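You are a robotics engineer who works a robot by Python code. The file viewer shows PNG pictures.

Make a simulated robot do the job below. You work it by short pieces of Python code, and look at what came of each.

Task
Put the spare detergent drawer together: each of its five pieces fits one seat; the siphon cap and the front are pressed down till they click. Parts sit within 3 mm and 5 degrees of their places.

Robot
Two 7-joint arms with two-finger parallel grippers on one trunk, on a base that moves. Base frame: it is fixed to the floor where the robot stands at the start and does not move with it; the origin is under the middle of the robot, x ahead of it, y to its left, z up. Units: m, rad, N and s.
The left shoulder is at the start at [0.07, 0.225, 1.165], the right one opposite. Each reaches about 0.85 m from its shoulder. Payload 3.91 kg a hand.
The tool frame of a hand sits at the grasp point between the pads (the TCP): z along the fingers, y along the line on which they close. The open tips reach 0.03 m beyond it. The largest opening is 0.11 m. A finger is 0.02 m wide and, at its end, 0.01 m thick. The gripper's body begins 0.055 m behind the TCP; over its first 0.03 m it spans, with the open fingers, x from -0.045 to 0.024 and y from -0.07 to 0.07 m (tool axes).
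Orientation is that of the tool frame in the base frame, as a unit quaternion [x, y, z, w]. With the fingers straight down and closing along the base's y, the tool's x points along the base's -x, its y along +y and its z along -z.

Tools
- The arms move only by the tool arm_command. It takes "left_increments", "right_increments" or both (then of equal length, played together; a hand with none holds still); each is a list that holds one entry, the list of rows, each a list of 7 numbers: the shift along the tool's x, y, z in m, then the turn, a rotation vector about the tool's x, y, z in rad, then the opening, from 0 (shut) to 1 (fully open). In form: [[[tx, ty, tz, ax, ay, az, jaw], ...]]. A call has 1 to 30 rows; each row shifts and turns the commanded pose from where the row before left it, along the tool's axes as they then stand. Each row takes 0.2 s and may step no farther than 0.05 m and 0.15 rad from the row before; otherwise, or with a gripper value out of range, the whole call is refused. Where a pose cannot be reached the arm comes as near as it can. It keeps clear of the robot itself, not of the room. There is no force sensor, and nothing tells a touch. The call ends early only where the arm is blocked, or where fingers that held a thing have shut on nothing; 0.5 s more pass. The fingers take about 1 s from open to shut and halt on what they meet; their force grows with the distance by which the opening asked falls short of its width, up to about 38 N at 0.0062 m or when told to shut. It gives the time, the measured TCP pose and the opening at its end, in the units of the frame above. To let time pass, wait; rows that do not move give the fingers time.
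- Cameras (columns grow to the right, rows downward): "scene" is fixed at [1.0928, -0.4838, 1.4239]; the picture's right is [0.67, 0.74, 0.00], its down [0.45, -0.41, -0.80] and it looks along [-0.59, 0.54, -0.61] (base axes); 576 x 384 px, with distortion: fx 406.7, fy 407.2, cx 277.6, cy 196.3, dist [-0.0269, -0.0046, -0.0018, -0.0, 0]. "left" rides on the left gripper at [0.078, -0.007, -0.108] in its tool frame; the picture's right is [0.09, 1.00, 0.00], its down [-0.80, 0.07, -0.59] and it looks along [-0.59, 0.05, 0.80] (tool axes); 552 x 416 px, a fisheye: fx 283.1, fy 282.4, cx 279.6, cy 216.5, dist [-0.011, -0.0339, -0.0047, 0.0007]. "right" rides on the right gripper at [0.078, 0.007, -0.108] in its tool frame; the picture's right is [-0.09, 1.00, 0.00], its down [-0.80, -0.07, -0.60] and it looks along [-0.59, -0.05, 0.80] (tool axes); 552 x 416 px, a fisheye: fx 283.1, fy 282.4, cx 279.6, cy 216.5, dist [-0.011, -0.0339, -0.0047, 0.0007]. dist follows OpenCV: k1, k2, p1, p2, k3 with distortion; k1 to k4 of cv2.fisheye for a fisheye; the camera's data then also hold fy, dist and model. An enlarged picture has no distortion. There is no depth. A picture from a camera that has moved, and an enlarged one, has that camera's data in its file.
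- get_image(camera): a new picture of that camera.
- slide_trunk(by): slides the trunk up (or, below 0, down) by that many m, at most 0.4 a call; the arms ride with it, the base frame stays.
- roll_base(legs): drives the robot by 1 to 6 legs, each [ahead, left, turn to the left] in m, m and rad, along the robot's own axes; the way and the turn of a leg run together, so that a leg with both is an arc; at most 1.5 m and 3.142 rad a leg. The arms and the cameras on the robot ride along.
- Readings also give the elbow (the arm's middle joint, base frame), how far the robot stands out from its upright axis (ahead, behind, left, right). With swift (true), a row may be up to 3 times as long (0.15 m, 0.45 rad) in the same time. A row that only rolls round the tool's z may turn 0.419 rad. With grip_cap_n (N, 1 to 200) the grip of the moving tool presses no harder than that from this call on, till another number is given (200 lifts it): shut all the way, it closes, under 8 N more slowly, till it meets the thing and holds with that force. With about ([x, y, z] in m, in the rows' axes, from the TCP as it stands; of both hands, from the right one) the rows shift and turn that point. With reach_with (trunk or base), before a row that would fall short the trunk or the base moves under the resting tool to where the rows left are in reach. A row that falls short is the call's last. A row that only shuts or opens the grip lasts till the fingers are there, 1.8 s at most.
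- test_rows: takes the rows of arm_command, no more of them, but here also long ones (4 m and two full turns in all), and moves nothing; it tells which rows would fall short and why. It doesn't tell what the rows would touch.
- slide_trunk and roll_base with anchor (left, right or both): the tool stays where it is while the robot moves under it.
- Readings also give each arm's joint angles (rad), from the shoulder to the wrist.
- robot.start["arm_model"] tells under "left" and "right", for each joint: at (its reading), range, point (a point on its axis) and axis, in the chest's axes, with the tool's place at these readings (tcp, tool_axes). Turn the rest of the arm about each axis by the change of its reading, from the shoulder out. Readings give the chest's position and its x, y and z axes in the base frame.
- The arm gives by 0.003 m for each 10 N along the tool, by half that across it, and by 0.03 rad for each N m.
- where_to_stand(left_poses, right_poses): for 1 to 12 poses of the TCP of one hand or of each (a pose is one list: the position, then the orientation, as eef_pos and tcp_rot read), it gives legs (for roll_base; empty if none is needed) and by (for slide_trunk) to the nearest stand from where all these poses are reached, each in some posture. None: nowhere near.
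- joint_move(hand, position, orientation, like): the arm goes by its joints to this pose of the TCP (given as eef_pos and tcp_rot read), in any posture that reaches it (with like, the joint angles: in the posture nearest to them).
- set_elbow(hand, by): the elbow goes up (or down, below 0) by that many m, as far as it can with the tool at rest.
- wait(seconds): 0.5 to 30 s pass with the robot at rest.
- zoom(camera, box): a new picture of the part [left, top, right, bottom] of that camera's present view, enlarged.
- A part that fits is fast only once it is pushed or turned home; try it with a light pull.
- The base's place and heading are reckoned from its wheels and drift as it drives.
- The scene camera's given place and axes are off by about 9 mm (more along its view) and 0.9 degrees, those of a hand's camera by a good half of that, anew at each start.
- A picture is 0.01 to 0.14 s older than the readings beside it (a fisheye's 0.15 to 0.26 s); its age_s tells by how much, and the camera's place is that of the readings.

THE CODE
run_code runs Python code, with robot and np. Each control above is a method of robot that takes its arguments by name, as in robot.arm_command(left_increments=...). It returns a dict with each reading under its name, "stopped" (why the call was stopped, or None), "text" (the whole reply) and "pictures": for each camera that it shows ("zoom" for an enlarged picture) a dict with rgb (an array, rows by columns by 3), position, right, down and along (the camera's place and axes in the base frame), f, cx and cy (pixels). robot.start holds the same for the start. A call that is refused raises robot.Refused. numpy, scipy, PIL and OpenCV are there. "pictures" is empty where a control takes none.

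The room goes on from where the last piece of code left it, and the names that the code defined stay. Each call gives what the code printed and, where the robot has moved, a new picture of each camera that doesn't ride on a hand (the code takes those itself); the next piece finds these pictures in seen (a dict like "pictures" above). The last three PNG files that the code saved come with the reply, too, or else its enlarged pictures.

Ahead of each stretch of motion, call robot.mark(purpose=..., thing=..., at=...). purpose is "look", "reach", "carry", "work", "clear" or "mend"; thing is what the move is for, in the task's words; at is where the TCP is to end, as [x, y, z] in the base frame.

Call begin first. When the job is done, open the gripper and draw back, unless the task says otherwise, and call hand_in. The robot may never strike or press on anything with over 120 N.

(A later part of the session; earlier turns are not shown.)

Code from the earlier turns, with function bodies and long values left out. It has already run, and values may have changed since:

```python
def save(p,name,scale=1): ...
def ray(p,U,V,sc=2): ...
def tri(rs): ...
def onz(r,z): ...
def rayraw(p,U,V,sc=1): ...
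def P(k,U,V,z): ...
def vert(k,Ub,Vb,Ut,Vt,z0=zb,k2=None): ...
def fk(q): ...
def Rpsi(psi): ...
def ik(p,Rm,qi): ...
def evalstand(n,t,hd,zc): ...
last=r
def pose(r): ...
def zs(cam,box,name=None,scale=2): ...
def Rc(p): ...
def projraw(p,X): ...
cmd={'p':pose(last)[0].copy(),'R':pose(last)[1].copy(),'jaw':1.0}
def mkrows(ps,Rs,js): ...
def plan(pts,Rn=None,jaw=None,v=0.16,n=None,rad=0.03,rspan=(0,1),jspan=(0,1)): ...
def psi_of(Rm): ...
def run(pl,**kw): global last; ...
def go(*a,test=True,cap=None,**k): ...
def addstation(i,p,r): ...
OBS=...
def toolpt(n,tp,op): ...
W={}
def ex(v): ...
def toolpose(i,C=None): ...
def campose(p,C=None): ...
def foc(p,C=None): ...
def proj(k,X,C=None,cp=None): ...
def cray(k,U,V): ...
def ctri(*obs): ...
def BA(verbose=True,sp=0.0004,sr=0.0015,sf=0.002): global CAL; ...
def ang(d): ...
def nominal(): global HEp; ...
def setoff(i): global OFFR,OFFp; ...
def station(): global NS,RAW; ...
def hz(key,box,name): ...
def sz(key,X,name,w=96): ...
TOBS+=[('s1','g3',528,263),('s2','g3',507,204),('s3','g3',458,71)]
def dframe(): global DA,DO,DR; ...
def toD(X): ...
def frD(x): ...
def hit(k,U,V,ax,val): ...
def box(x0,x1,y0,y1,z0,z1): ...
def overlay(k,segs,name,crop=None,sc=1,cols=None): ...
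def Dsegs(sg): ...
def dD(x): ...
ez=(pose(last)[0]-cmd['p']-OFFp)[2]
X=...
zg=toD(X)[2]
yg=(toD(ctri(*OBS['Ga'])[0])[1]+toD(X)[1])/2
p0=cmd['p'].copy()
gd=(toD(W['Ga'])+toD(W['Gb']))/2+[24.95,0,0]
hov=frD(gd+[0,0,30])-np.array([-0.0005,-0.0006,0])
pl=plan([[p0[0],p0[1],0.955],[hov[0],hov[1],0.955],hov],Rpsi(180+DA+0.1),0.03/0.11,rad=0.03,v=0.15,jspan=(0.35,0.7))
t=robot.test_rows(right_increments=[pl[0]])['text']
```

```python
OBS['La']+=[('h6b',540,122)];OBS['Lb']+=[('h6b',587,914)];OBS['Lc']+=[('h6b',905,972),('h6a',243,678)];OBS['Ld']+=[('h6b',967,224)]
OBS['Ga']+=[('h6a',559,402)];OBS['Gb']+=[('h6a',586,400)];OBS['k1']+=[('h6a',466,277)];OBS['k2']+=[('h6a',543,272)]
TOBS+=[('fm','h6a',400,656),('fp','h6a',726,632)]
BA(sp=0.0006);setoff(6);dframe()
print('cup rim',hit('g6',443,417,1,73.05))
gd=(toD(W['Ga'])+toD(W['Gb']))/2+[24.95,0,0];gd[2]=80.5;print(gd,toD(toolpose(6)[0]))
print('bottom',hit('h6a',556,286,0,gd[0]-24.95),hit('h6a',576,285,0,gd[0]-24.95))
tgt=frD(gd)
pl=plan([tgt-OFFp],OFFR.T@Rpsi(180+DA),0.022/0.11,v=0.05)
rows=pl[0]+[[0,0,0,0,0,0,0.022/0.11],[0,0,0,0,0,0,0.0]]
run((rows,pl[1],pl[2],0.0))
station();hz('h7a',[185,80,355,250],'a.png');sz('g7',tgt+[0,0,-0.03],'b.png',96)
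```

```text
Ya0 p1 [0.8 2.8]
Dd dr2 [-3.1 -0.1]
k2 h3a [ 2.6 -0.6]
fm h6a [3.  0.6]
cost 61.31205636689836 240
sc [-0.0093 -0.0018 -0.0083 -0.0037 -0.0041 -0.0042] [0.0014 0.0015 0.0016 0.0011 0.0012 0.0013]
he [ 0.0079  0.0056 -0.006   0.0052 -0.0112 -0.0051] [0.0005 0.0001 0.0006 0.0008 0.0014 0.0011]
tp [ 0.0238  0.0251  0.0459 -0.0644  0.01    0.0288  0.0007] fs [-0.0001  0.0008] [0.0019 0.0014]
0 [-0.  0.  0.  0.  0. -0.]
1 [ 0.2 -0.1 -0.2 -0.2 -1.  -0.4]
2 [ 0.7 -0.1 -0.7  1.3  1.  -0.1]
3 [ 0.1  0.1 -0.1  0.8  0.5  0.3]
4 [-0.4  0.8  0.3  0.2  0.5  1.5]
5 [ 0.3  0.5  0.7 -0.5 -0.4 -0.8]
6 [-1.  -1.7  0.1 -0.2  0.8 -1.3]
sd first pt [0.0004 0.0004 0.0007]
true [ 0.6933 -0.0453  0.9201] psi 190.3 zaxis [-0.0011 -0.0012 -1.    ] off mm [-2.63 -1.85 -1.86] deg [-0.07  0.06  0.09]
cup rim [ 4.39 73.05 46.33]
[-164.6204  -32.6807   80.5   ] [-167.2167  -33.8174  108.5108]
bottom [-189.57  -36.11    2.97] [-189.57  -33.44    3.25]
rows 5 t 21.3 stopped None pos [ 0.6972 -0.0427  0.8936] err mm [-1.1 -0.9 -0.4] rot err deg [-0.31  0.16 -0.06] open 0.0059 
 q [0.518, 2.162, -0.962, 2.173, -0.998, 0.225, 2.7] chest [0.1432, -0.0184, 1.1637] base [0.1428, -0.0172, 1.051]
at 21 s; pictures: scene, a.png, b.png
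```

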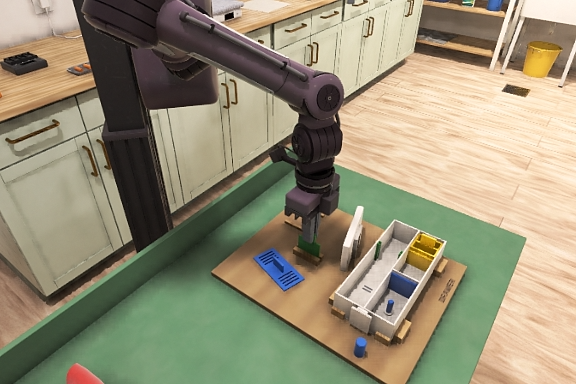

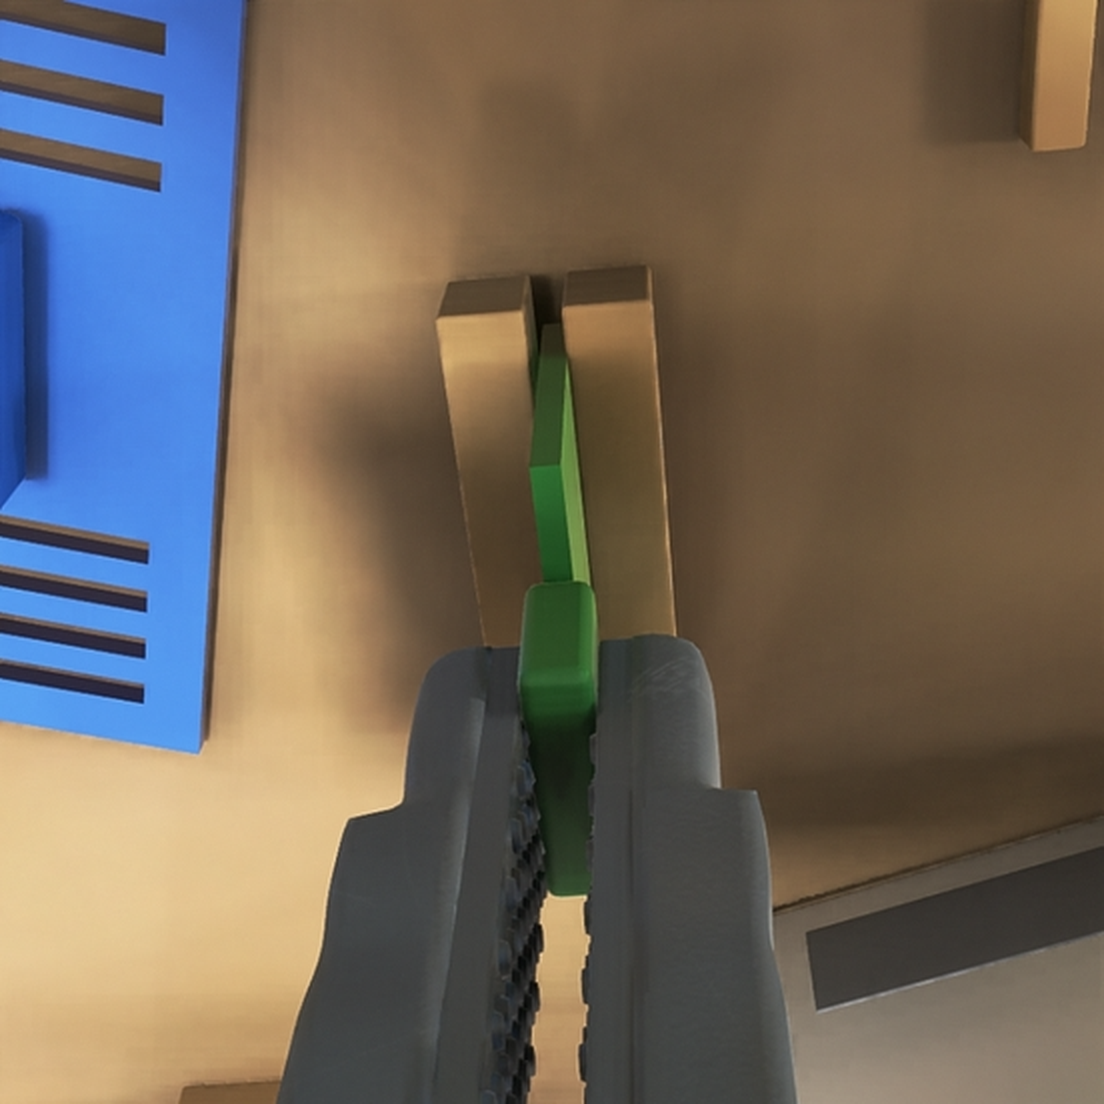

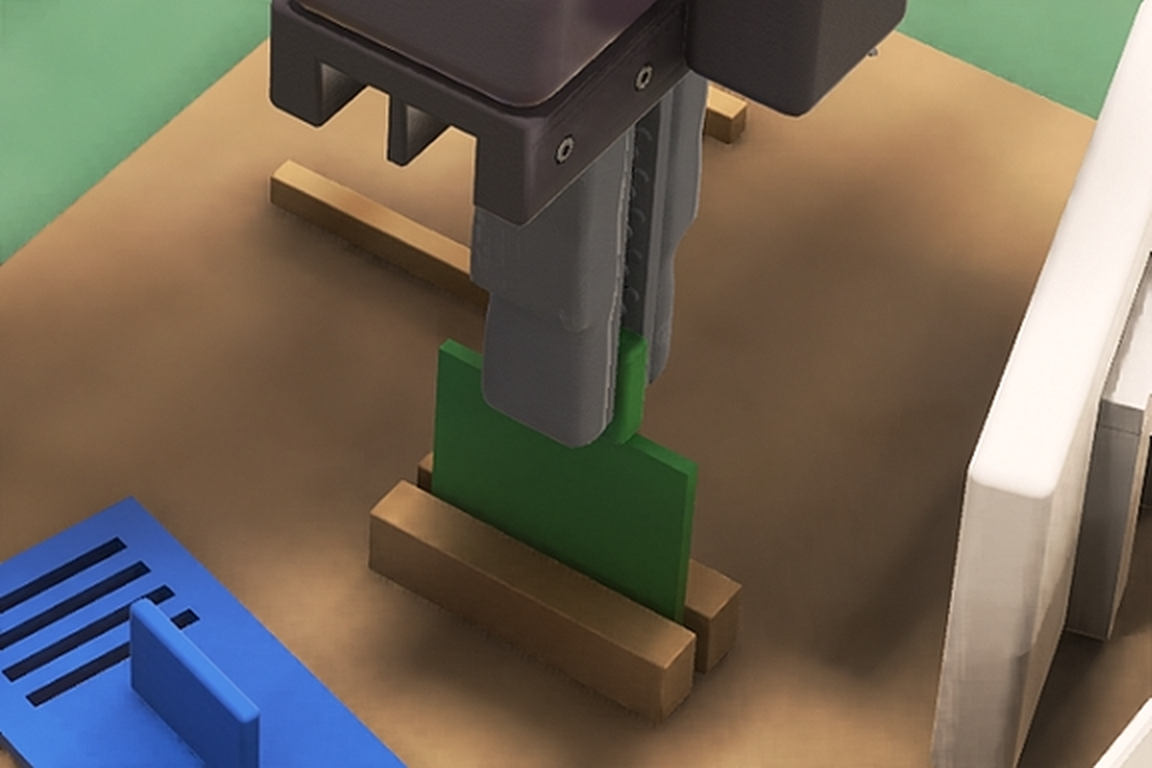

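```python
OFFd=np.array([0.0,-0.0008,-0.0005])
hov=frD([-26.6,40.3,52+7+81])-OFFd
p0=cmd['p'].copy();ztop=frD([0,0,180])[2]
pl=plan([p0+dD([0,-1.2,8]),np.r_[(p0+dD([0,-1.2,0]))[:2],ztop],[hov[0],hov[1],ztop],hov],ex([0,-0.003,0])@Rpsi(180+DA+0.05),rad=0.03,v=0.13)
t=robot.test_rows(right_increments=[pl[0]])['text'];print(t)
robot.mark(purpose='carry',thing='green divider piece of the drawer',at=[float(x) for x in frD([-26.6,40.3,85])])
if t.startswith('every'):
    run(pl);station();hz('h8a',[205,70,345,210],'a.png');sz('g8',frD([-26,40,70]),'b.png',96);hz('h8b',[80,90,230,240],'c.png')
```

```text
every row is in reach
rows 11 t 24.5 stopped None pos [0.8189 0.0508 0.9515] err mm [ 0.2 -2.5 -0.6] rot err deg [ 0.35  0.09 -0.2 ] open 0.0059 
 q [-0.204, 2.082, -0.15, 1.616, -1.157, 0.48, 2.611] chest [0.1445, -0.017, 1.1653] base [0.1428, -0.0172, 1.051]
at 25 s; pictures: scene, a.png, b.png, c.png
```

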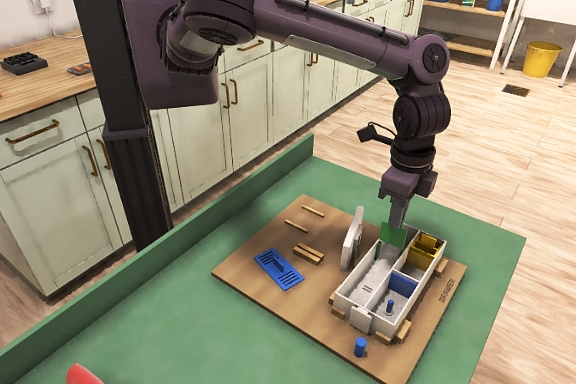

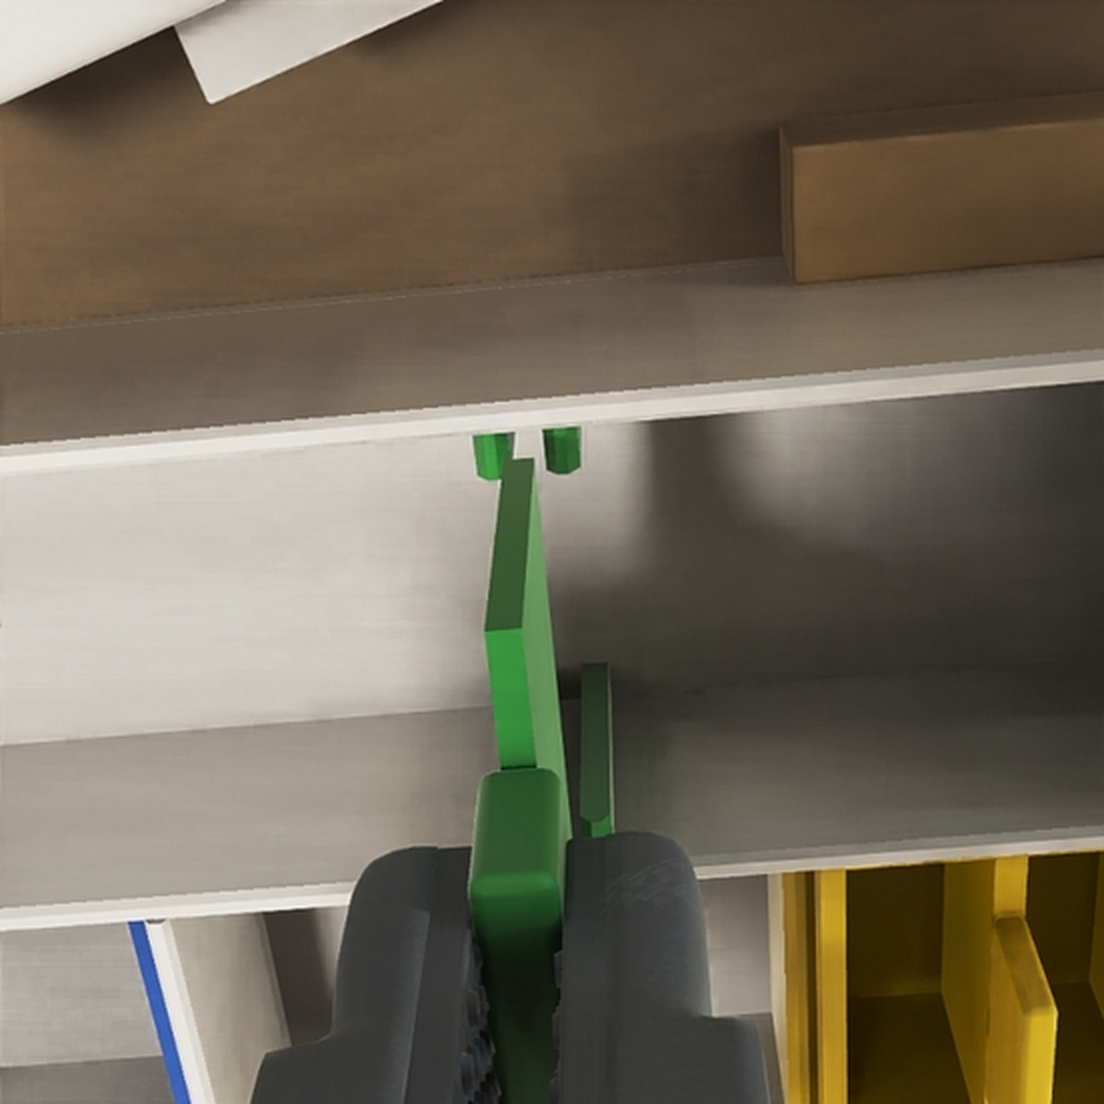

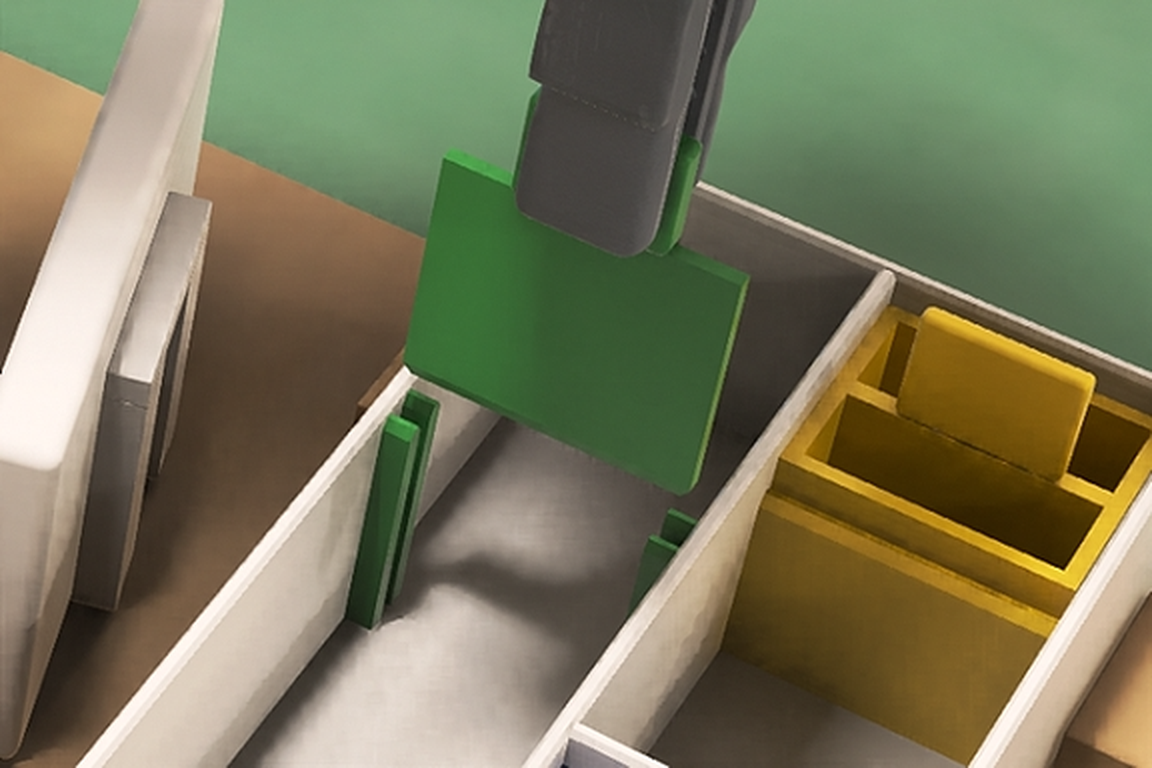

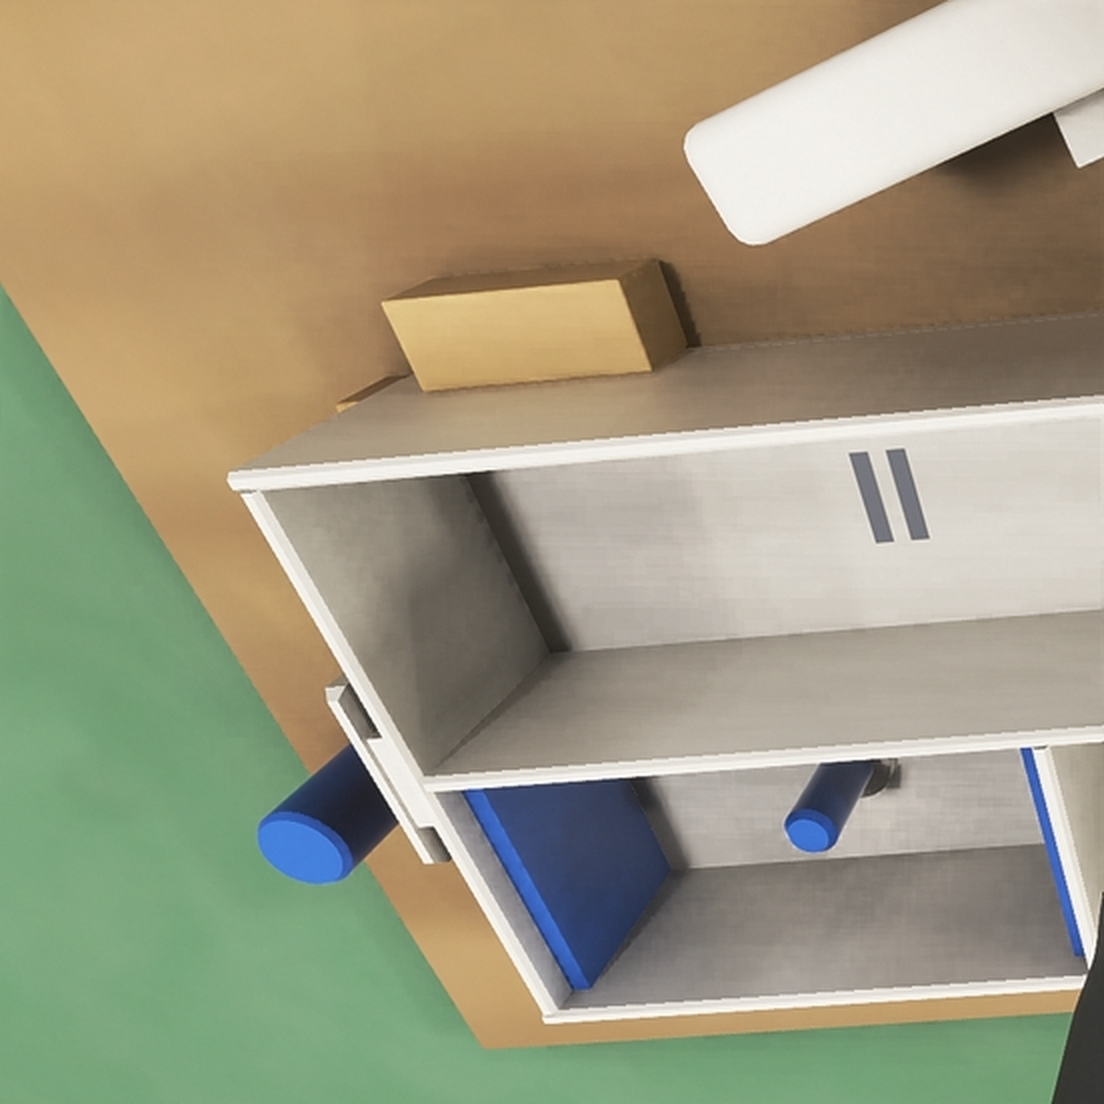

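```python
for i,b in enumerate([(849,453),(867,452),(894,541),(876,543),(886,450),(904,449),(930,539),(912,540)]): OBS['i%d'%i]+=[('h8b',*b)]
OBS['peg']+=[('h8b',809,833)];OBS['cap']+=[('h8b',301,850)];OBS['m1']+=[('h8b',382,302)];OBS['m2']+=[('h8b',616,280)];OBS['m3']+=[('h8a',792,147)]
OBS['Da']+=[('h8b',229,473)];OBS['Db']+=[('h8b',545,1024)];OBS['ch1']+=[('h8a',210,104),('h8b',1079,167),('g8',149,382)]
OBS['rc']+=[('h8a',492,479)];OBS['rd']+=[('h8a',563,474)]
OBS['Ga8']=[('g8',443,158),('h8a',485,631)];OBS['Gb8']=[('g8',451,148),('h8a',522,628)];OBS['Ga08']=[('g8',403,361),('h8a',508,460)]
OBS['k1']+=[('h7a',436,319)];OBS['k2']+=[('h7a',523,311)];OBS['Lc']+=[('h7a',198,754)]
BA(sp=0.0008);setoff(8);dframe()
for k in['ra','rb','rc','rd','Ga8','Gb8','Ga08','peg','cap']: print(k,toD(W[k]).round(2))
ga=toD(W['Ga8']);g0=toD(W['Ga08'])
print('tcp',toD(toolpose(8)[0]))
print('far top',hit('g8',741,285,1,ga[1]),hit('g8',741,285,2,ga[2]),'far bot',hit('g8',691,484,1,g0[1]),'tip',hit('g8',682,495,1,g0[1]+1),'near bot +t',hit('h8a',534,458,2,g0[2]))
print('bottom edge +t',hit('h8a',570,830,2,g0[2]))
print('rails',[hit('h8a',u,v,2,49.0) for u,v in [(473,436),(515,432),(542,430),(581,427)]],hit('h8a',596,822,2,50.4))
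print('wall',hit('h8a',527,431,2,51),hit('h8a',527,403,2,51),hit('h8a',700,690,2,4.6))
```

```text
Ya0 p1 [0.8 2.8]
Dd dr2 [-3.4 -0.2]
k2 h3a [ 2.8 -0.8]
m1 h8b [-2.8 -1.1]
rb dr2 [-2.6 -0.1]
fm h6a [2.7 0.6]
cost 76.30589189394456 289
sc [-0.0092 -0.0016 -0.0087 -0.0035 -0.0038 -0.0041] [0.0015 0.0016 0.0017 0.0011 0.0012 0.0013]
he [ 0.008   0.0056 -0.0059  0.005  -0.0119 -0.0054] [0.0005 0.0001 0.0006 0.0008 0.0014 0.0012]
tp [ 0.0238  0.0251  0.0459 -0.0643  0.01    0.0289  0.0007] fs [-0.0002  0.001 ] [0.0019 0.0014]
0 [ 0. -0. -0. -0.  0.  0.]
1 [ 0.5 -0.2 -0.2 -0.7 -0.9 -0.7]
2 [ 0.9 -0.1 -0.7  1.   1.  -0.4]
3 [ 0.3  0.1 -0.   0.6  0.5  0.2]
4 [-0.4  0.7  0.3 -0.   0.2  1.4]
5 [ 0.3  0.5  0.8 -0.6 -0.2 -0.8]
6 [-0.9 -1.7  0.2 -0.   0.7 -1.4]
7 [-0.5 -0.6 -0.5 -0.   0.3 -0.3]
8 [-0.1  0.9  0.   1.4 -0.8  1.4]
sd first pt [0.0005 0.0004 0.0007]
true [0.8185 0.0518 0.952 ] psi 190.11 zaxis [ 0.0013  0.005  -1.    ] off mm [-0.12 -1.48 -0.06] deg [ 0.29  0.1  -0.08]
ra [-6.19 36.93 50.05]
rb [-6.23 44.18 50.06]
rc [-46.82  36.27  50.35]
rd [-46.84  43.59  50.79]
Ga8 [-52.51  38.27 104.45]
Gb8 [-52.53  41.26 104.47]
Ga08 [-52.15  38.62  60.73]
peg [ 26.82 -64.07  34.18]
cap [  22.7  -164.91   32.96]
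tcp [-26.8948  39.6614 140.3215]
far top [ -3.41  38.27 104.78] [ -3.51  38.64 104.45] far bot [-3.15 38.62 62.29] tip [-4.31 39.62 58.36] near bot +t [-52.05  41.24  60.73]
bottom edge +t [-10.93  41.09  60.73]
rails [array([-51.13,  34.52,  49.  ]), array([-51.17,  38.91,  49.  ]), array([-51.13,  41.72,  49.  ]), array([-51.1 ,  45.78,  49.  ])] [-6.26 43.64 50.4 ]
wall [-51.77  40.28  51.  ] [-54.55  40.57  51.  ] [-1.11 57.68  4.6 ]
at 25 s; pictures: none, as the robot has not moved
```

```python
p0=cmd['p'].copy()
go([p0+dD([0.9,0.5,-2.5]),p0+dD([0.9,0.5,-17])],ex([-0.0035,0,0])@cmd['R'],v=0.02,rad=0.002,rspan=(0,0.3))
ez=(pose(last)[0]-cmd['p']-OFFp)[2]
if ez<0.0025:
    go([p0+dD([0.9,0.5,-54.5])],v=0.035)
station();hz('h9a',[205,70,345,210],'a.png');sz('g9',frD([-26,40,50]),'b.png',96);hz('h9b',[55,160,175,270],'c.png')
```

```text
rows 5 t 25.8 stopped None pos [0.8188 0.0535 0.9346] err mm [-0.7 -0.4 -0.5] rot err deg [-0.12 -0.09 -0.2 ] open 0.0059 
 q [-0.258, 2.063, -0.129, 1.613, -1.131, 0.449, 2.625] chest [0.1444, -0.0172, 1.1653] base [0.1428, -0.0172, 1.051]
rows 6 t 27.3 stopped None pos [0.8191 0.0535 0.8981] err mm [-0.4 -0.4  0.5] rot err deg [-0.1  -0.32 -0.2 ] open 0.0059 
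 q [-0.337, 2.011, -0.112, 1.607, -1.073, 0.386, 2.637] chest [0.1446, -0.017, 1.1654] base [0.1428, -0.0172, 1.051]
at 27 s; pictures: scene, a.png, b.png, c.png
```

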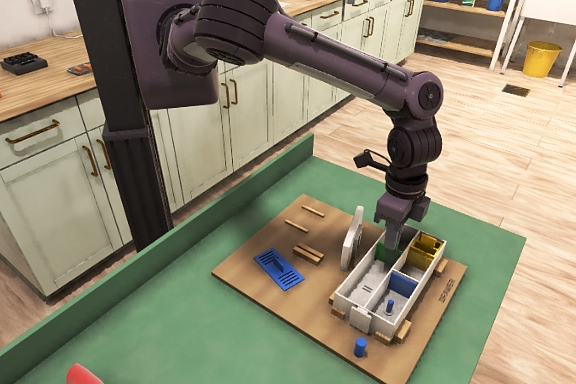

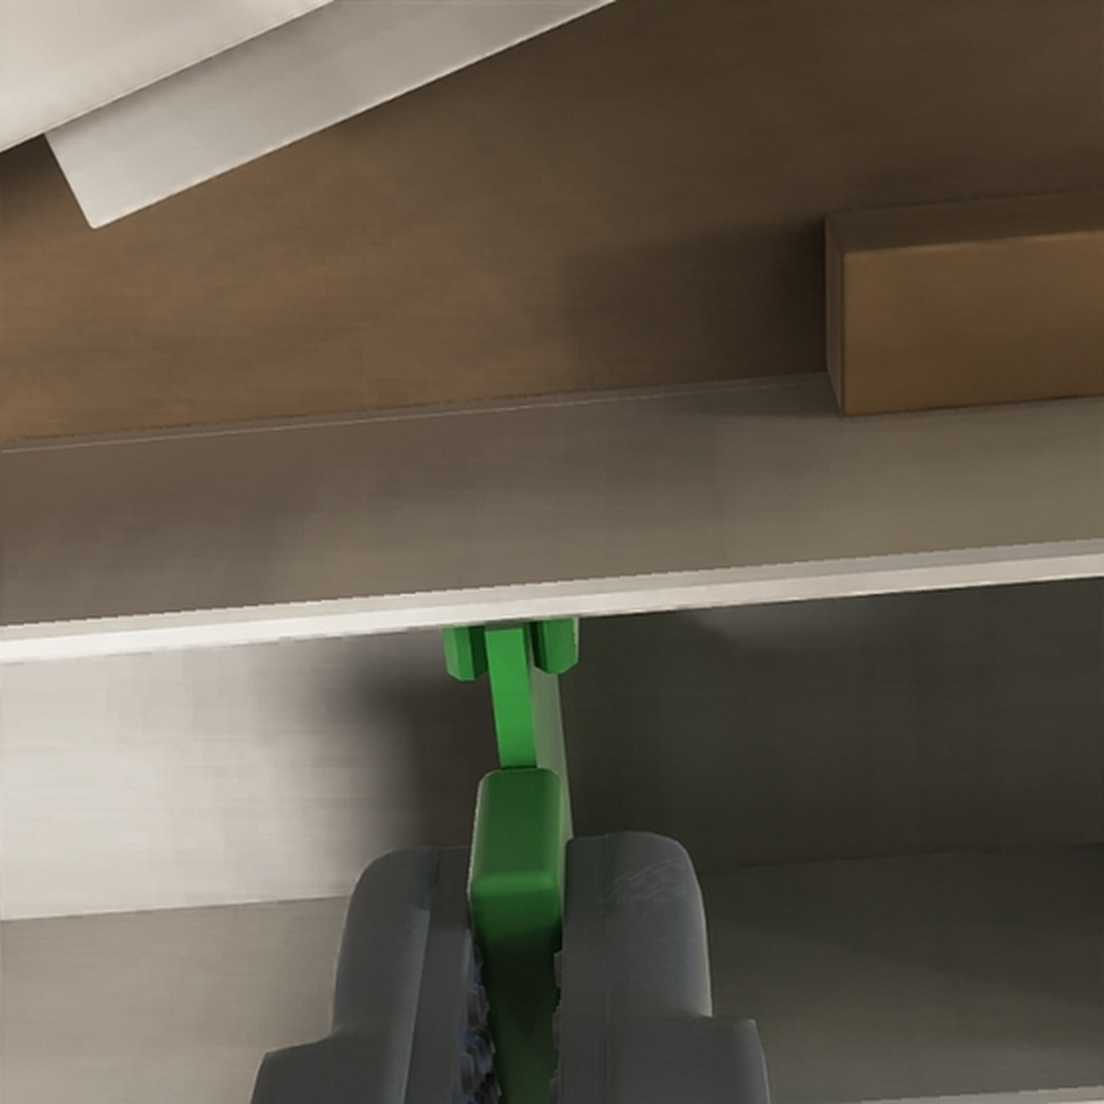

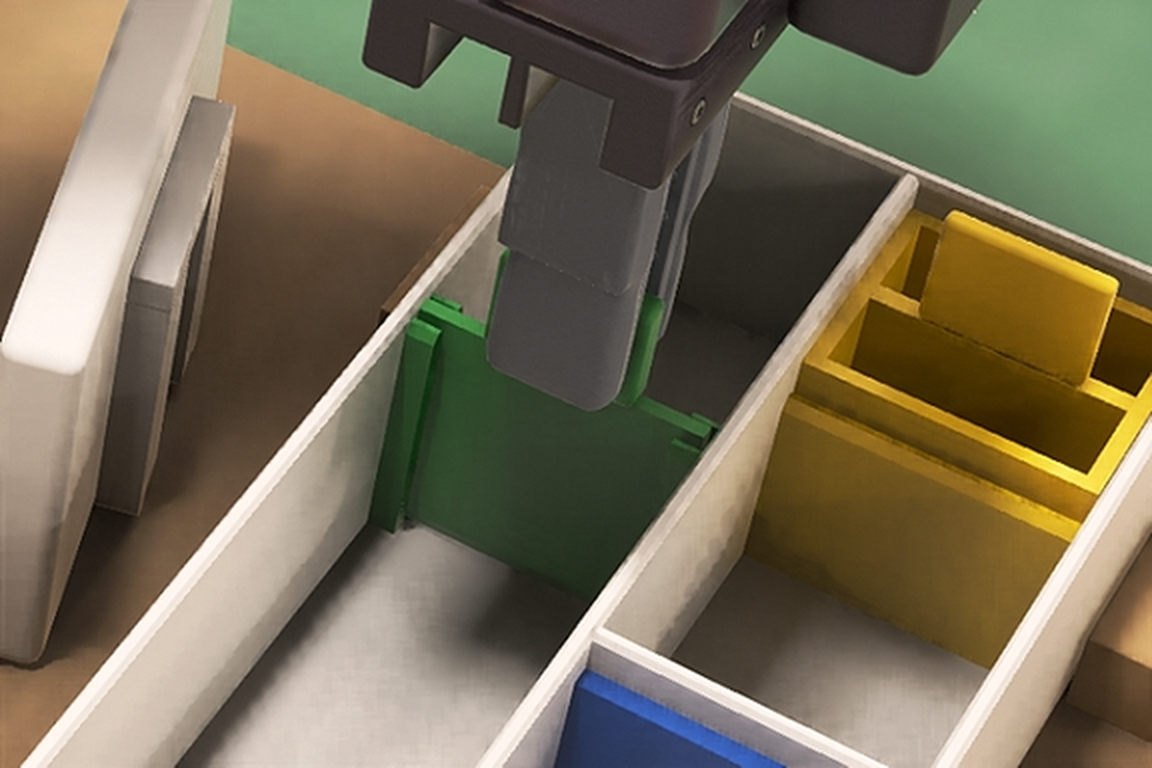

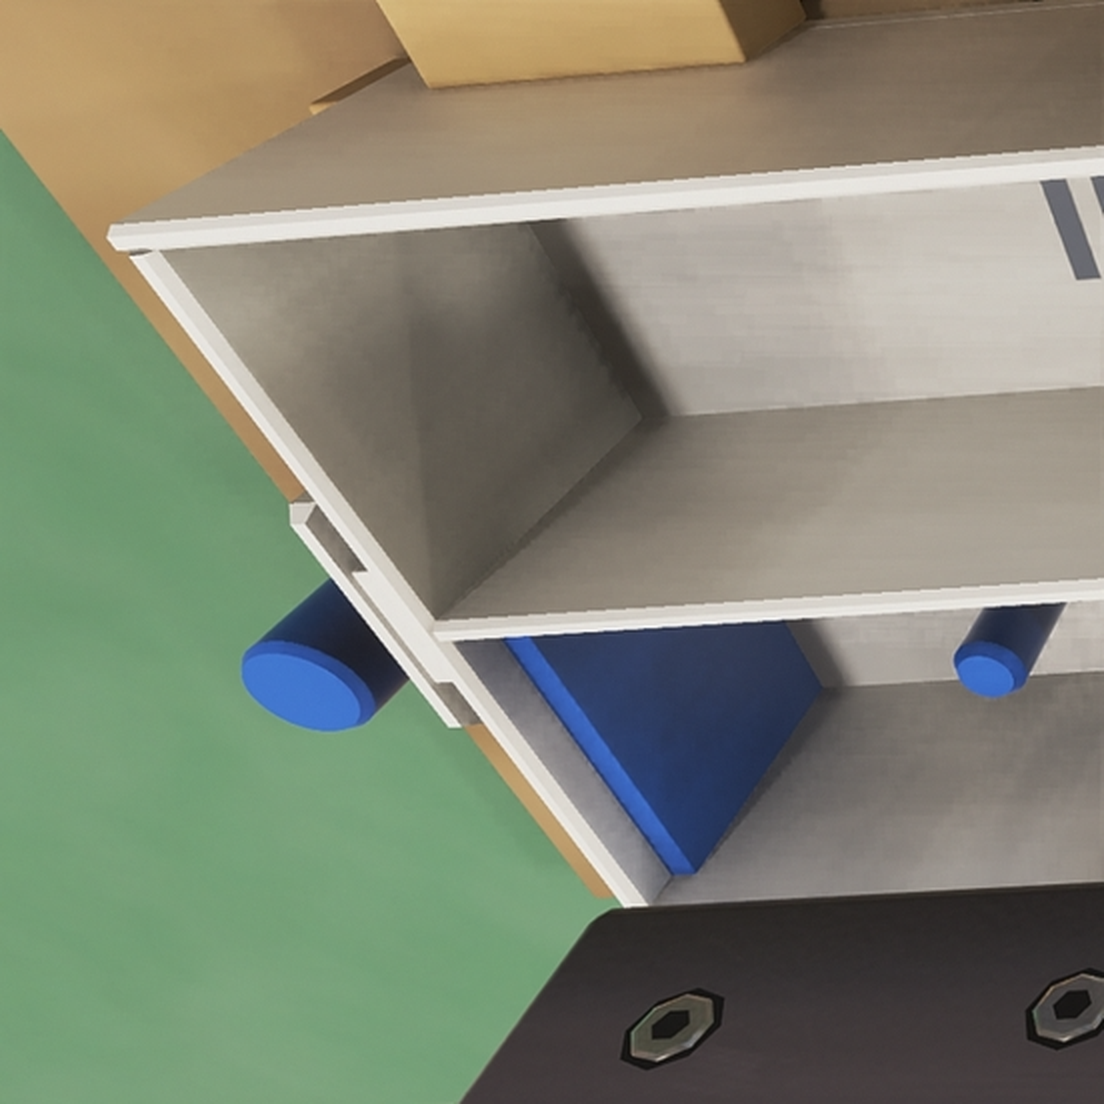

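```python
print('cap dia',np.linalg.norm(hit('dr3',370,495,2,32)-hit('dr3',499,510,2,32)),'peg dia',np.linalg.norm(hit('dr1',756,434,2,33)-hit('dr1',829,445,2,33)),'collar',hit('dr1',762,548,1,-64.07),'div top',hit('g9',470,325,1,40.1))
p0=cmd['p'].copy()
robot.mark(purpose='clear',thing='green divider piece of the drawer',at=[float(p0[0]),float(p0[1]),0.94])
run(([[0,0,0,0,0,0,0.022/0.11]],p0,cmd['R'],0.022/0.11))
cd=toD(W['cap']);OFFd=np.array([-0.0005,-0.0015,-0.0005])
hov=frD([cd[0],cd[1],80])-OFFd
robot.mark(purpose='reach',thing='siphon cap',at=[float(x) for x in frD([cd[0],cd[1],43])])
zt=frD([0,0,130])[2]
pl=plan([[p0[0],p0[1],zt],[hov[0],hov[1],zt],hov],Rpsi(180+DA+0.1),0.032/0.11,rad=0.025,v=0.14,jspan=(0.3,0.7))
t=robot.test_rows(right_increments=[pl[0]])['text'];print(t)
if t.startswith('every'):
    run(pl);station();hz('h10a',[205,70,345,210],'a.png');sz('g10',frD([10,-140,35]),'b.png',96);hz('h10b',[310,0,460,150],'c.png')
```

```text
cap dia 17.03369014629538 peg dia 10.361973750208012 collar [ 26.8  -64.07   7.2 ] div top [-43.79  40.1   51.02]
rows 1 t 28.0 stopped None pos [0.8178 0.0518 0.8954] err mm [-1.7 -2.1 -2.2] rot err deg [-0.01 -0.08 -0.2 ] open 0.0217 
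 q [-0.344, 2.011, -0.11, 1.606, -1.07, 0.386, 2.639] chest [0.1445, -0.017, 1.1653] base [0.1428, -0.0172, 1.051]
every row is in reach
rows 11 t 30.8 stopped None pos [ 0.9027 -0.1416  0.8926] err mm [-1.2 -2.2  0.4] rot err deg [ 0.01 -0.11 -0.26] open 0.0305 
 q [-0.005, 1.953, -0.716, 1.225, -0.991, 0.592, 2.142] chest [0.1443, -0.0185, 1.1634] base [0.1428, -0.0172, 1.051]
at 31 s; pictures: scene, a.png, b.png, c.png
```

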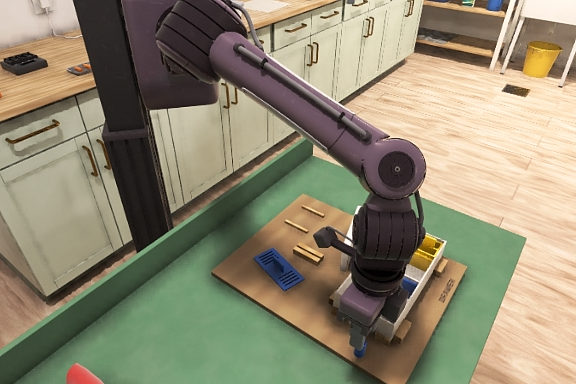

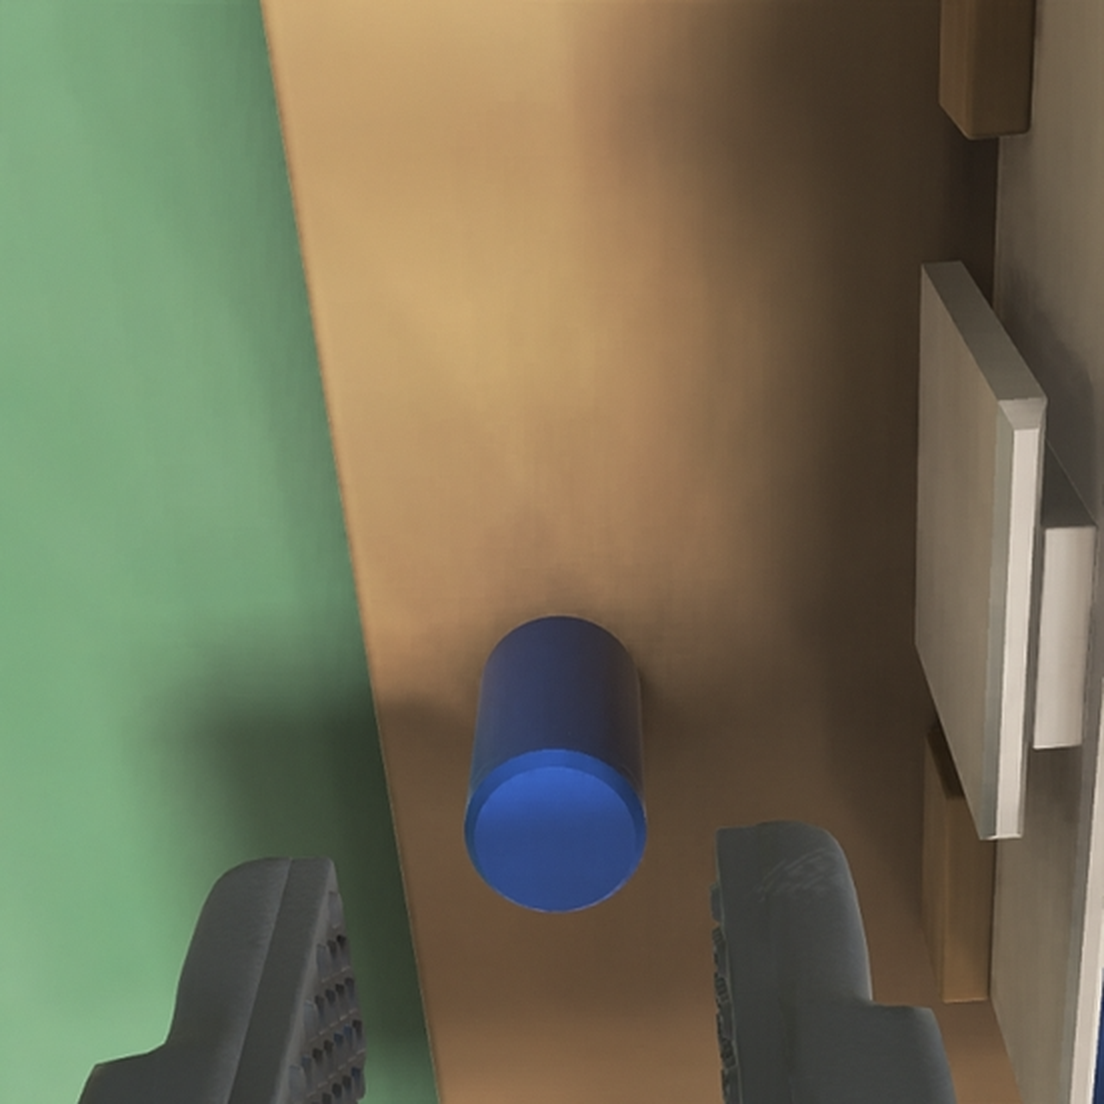

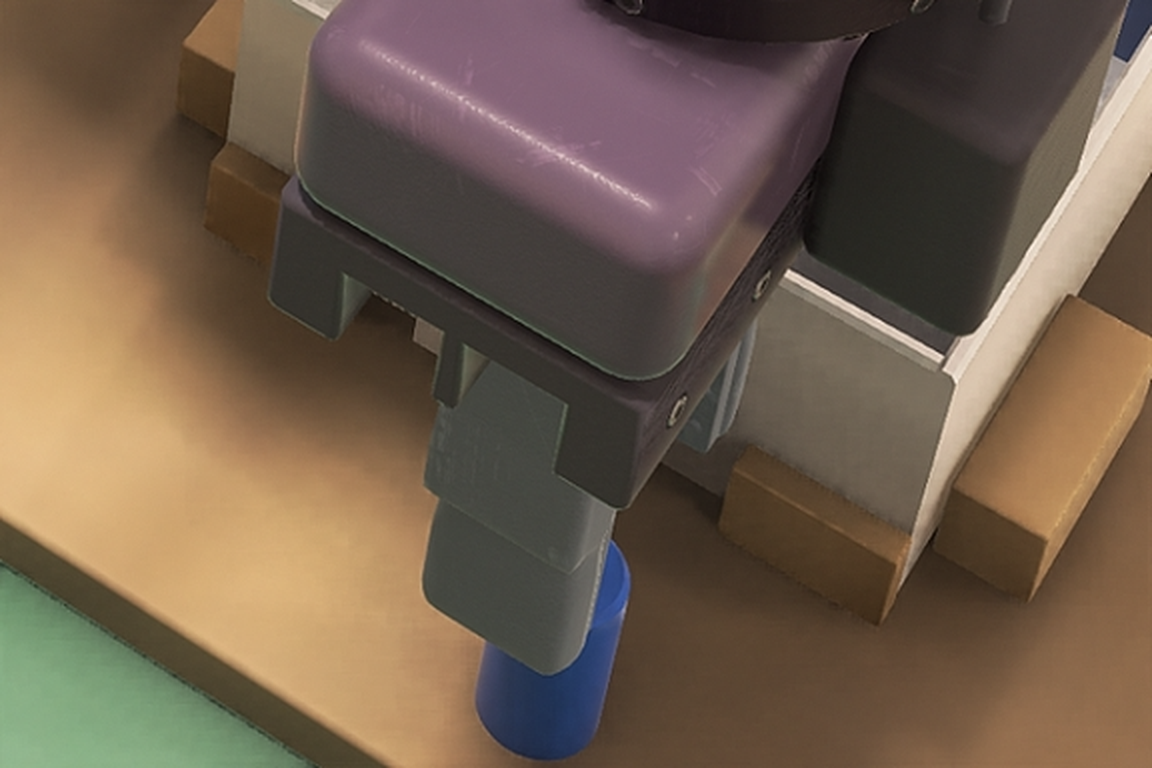

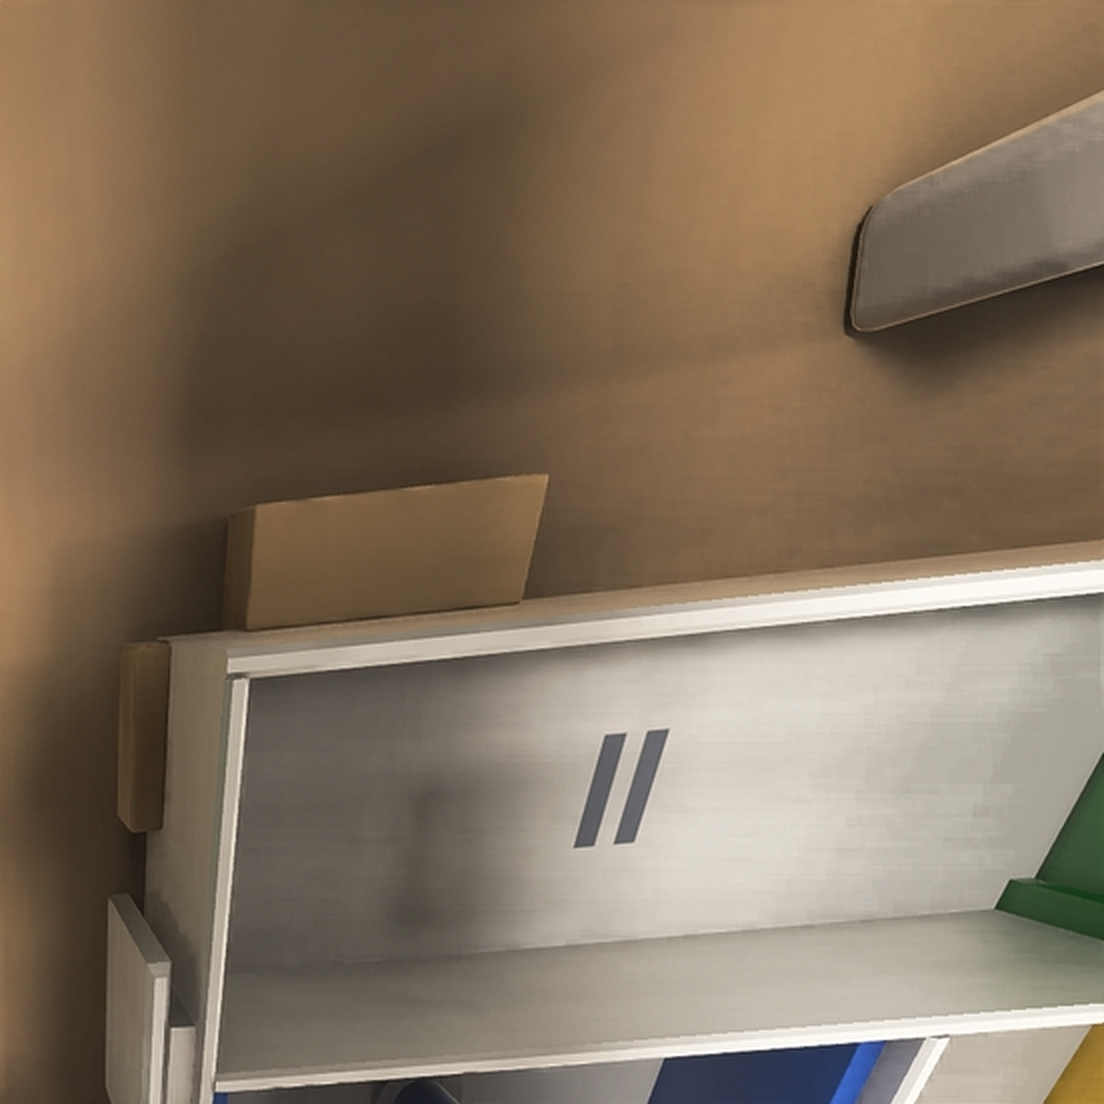

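```python
for i,b in enumerate([(605,735),(627,733),(595,846),(573,848),(648,731),(670,729),(635,843),(613,845)]): OBS['i%d'%i]+=[('h10b',*b)]
OBS['cap']+=[('h10a',556,839),('h9b',304,692)];OBS['m1']+=[('h10b',256,506)];OBS['m2']+=[('h10b',549,474)];OBS['Da']+=[('h10b',227,649),('h9b',110,227)]
OBS['peg']+=[('h9b',986,676)];OBS['m3']+=[('h9a',846,253)];OBS['ch1']+=[('h9a',92,229)];OBS['rc']+=[('h9a',466,680)];OBS['rd']+=[('h9a',557,673)]
OBS['T1']=[('h10a',1000,402),('dr1',319,507),('dr3',318,90)];OBS['T2']=[('h10a',980,838),('dr1',551,640),('dr3',549,222)]
OBS['T10']=[('h10a',922,264),('dr1',289,687),('dr3',288,268)];OBS['T20']=[('h10a',916,648),('dr3',509,400)]
OBS['N1']=[('h10a',1095,526),('dr1',403,495)];OBS['N2']=[('h10a',1081,745),('dr1',518,561)]
BA(sp=0.0008);setoff(10);dframe()
for k in['T1','T2','T10','T20','N1','N2','peg','cap']: print(k,toD(W[k]).round(2))
print(hit('h10a',1046,398,2,toD(W['T1'])[2]),hit('h10a',961,262,2,toD(W['T10'])[2]))
cd=toD(W['cap']);print('tcp',toD(toolpose(10)[0]))
tgt=frD([cd[0],cd[1],44])
pl=plan([tgt-OFFp],OFFR.T@Rpsi(180+DA),0.028/0.11,v=0.05)
rows=pl[0]+[[0,0,0,0,0,0,0.028/0.11],[0,0,0,0,0,0,0.0]]
if np.linalg.norm(toD(toolpose(10)[0])[:2]-cd[:2])<4:
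    run((rows,pl[1],pl[2],0.0))
    station();hz('h11a',[205,70,345,210],'a.png');sz('g11',frD([10,-140,25]),'b.png',96)
```

```text
Ya0 p1 [0.9 2.9]
Da h10b [1.1 3.1]
Dd dr2 [-3.5 -0.1]
cap dr3 [ 2.8 -0.1]
cap h4c [2.4 3.1]
cap h10a [-1.9 -2.5]
k2 h3a [ 2.9 -0.8]
m1 dr1 [ 2.7 -1.5]
m3 h4b [2.6 0.1]
ch1 g8 [ 2.6 -1. ]
rb dr2 [-2.7 -0.1]
rc dr2 [-1.   2.6]
fm h6a [2.6 0.5]
cost 103.94973341035295 339
sc [-0.0094 -0.0009 -0.0092 -0.0038 -0.0036 -0.004 ] [0.0014 0.0014 0.0016 0.0011 0.0012 0.0012]
he [ 0.0078  0.0055 -0.0059  0.0048 -0.0115 -0.0055] [0.0005 0.0001 0.0006 0.0008 0.0013 0.0011]
tp [ 0.0237  0.0251  0.0459 -0.0643  0.0099  0.0289  0.0007] fs [-0.0004  0.001 ] [0.0019 0.0014]
0 [-0.  0. -0. -0. -0. -0.]
1 [ 0.5 -0.1 -0.5 -0.5 -1.  -0.7]
2 [ 0.9  0.1 -0.9  1.1  0.9 -0.1]
3 [ 0.3  0.3 -0.1  0.7  0.4  0.3]
4 [-0.5  0.8  0.1  0.1 -0.   1.4]
5 [ 0.1  0.6  0.7 -0.5 -0.3 -0.3]
6 [-1.  -1.4  0.1  0.   0.6 -1.3]
7 [-0.6 -0.4 -0.5  0.   0.3 -0.3]
8 [-0.2  1.1 -0.2  1.4 -0.9  1.5]
9 [-0.3 -0.8  2.  -0.8  0.2 -0.1]
10 [ 1.  -0.3  0.   0.7  0.7 -1.1]
sd first pt [0.0005 0.0004 0.0007]
true [ 0.904  -0.1417  0.8924] psi 189.95 zaxis [ 0.0008  0.0015 -1.    ] off mm [ 0.09 -2.33  0.19] deg [ 0.08 -0.04 -0.29]
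T1 [ -17.69 -127.44   48.02]
T2 [  18.21 -127.67   48.15]
T10 [ -17.64 -127.47    6.39]
T20 [  18.51 -127.75    7.08]
N1 [  -8.67 -120.36   50.35]
N2 [   9.25 -120.26   50.23]
peg [ 26.85 -64.1   34.21]
cap [  22.96 -164.6    33.11]
[ -17.7  -124.1    48.02] [ -17.64 -124.1     6.39]
tcp [  23.2504 -166.0907   80.8934]
rows 6 t 33.0 stopped None pos [ 0.9043 -0.1409  0.8543] err mm [ 1. -3. -1.] rot err deg [ 0.09 -0.16  0.13] open 0.0156 
 q [-0.089, 1.881, -0.672, 1.19, -0.937, 0.557, 2.15] chest [0.1441, -0.0184, 1.1635] base [0.1428, -0.0172, 1.051]
at 33 s; pictures: scene, a.png, b.png
```

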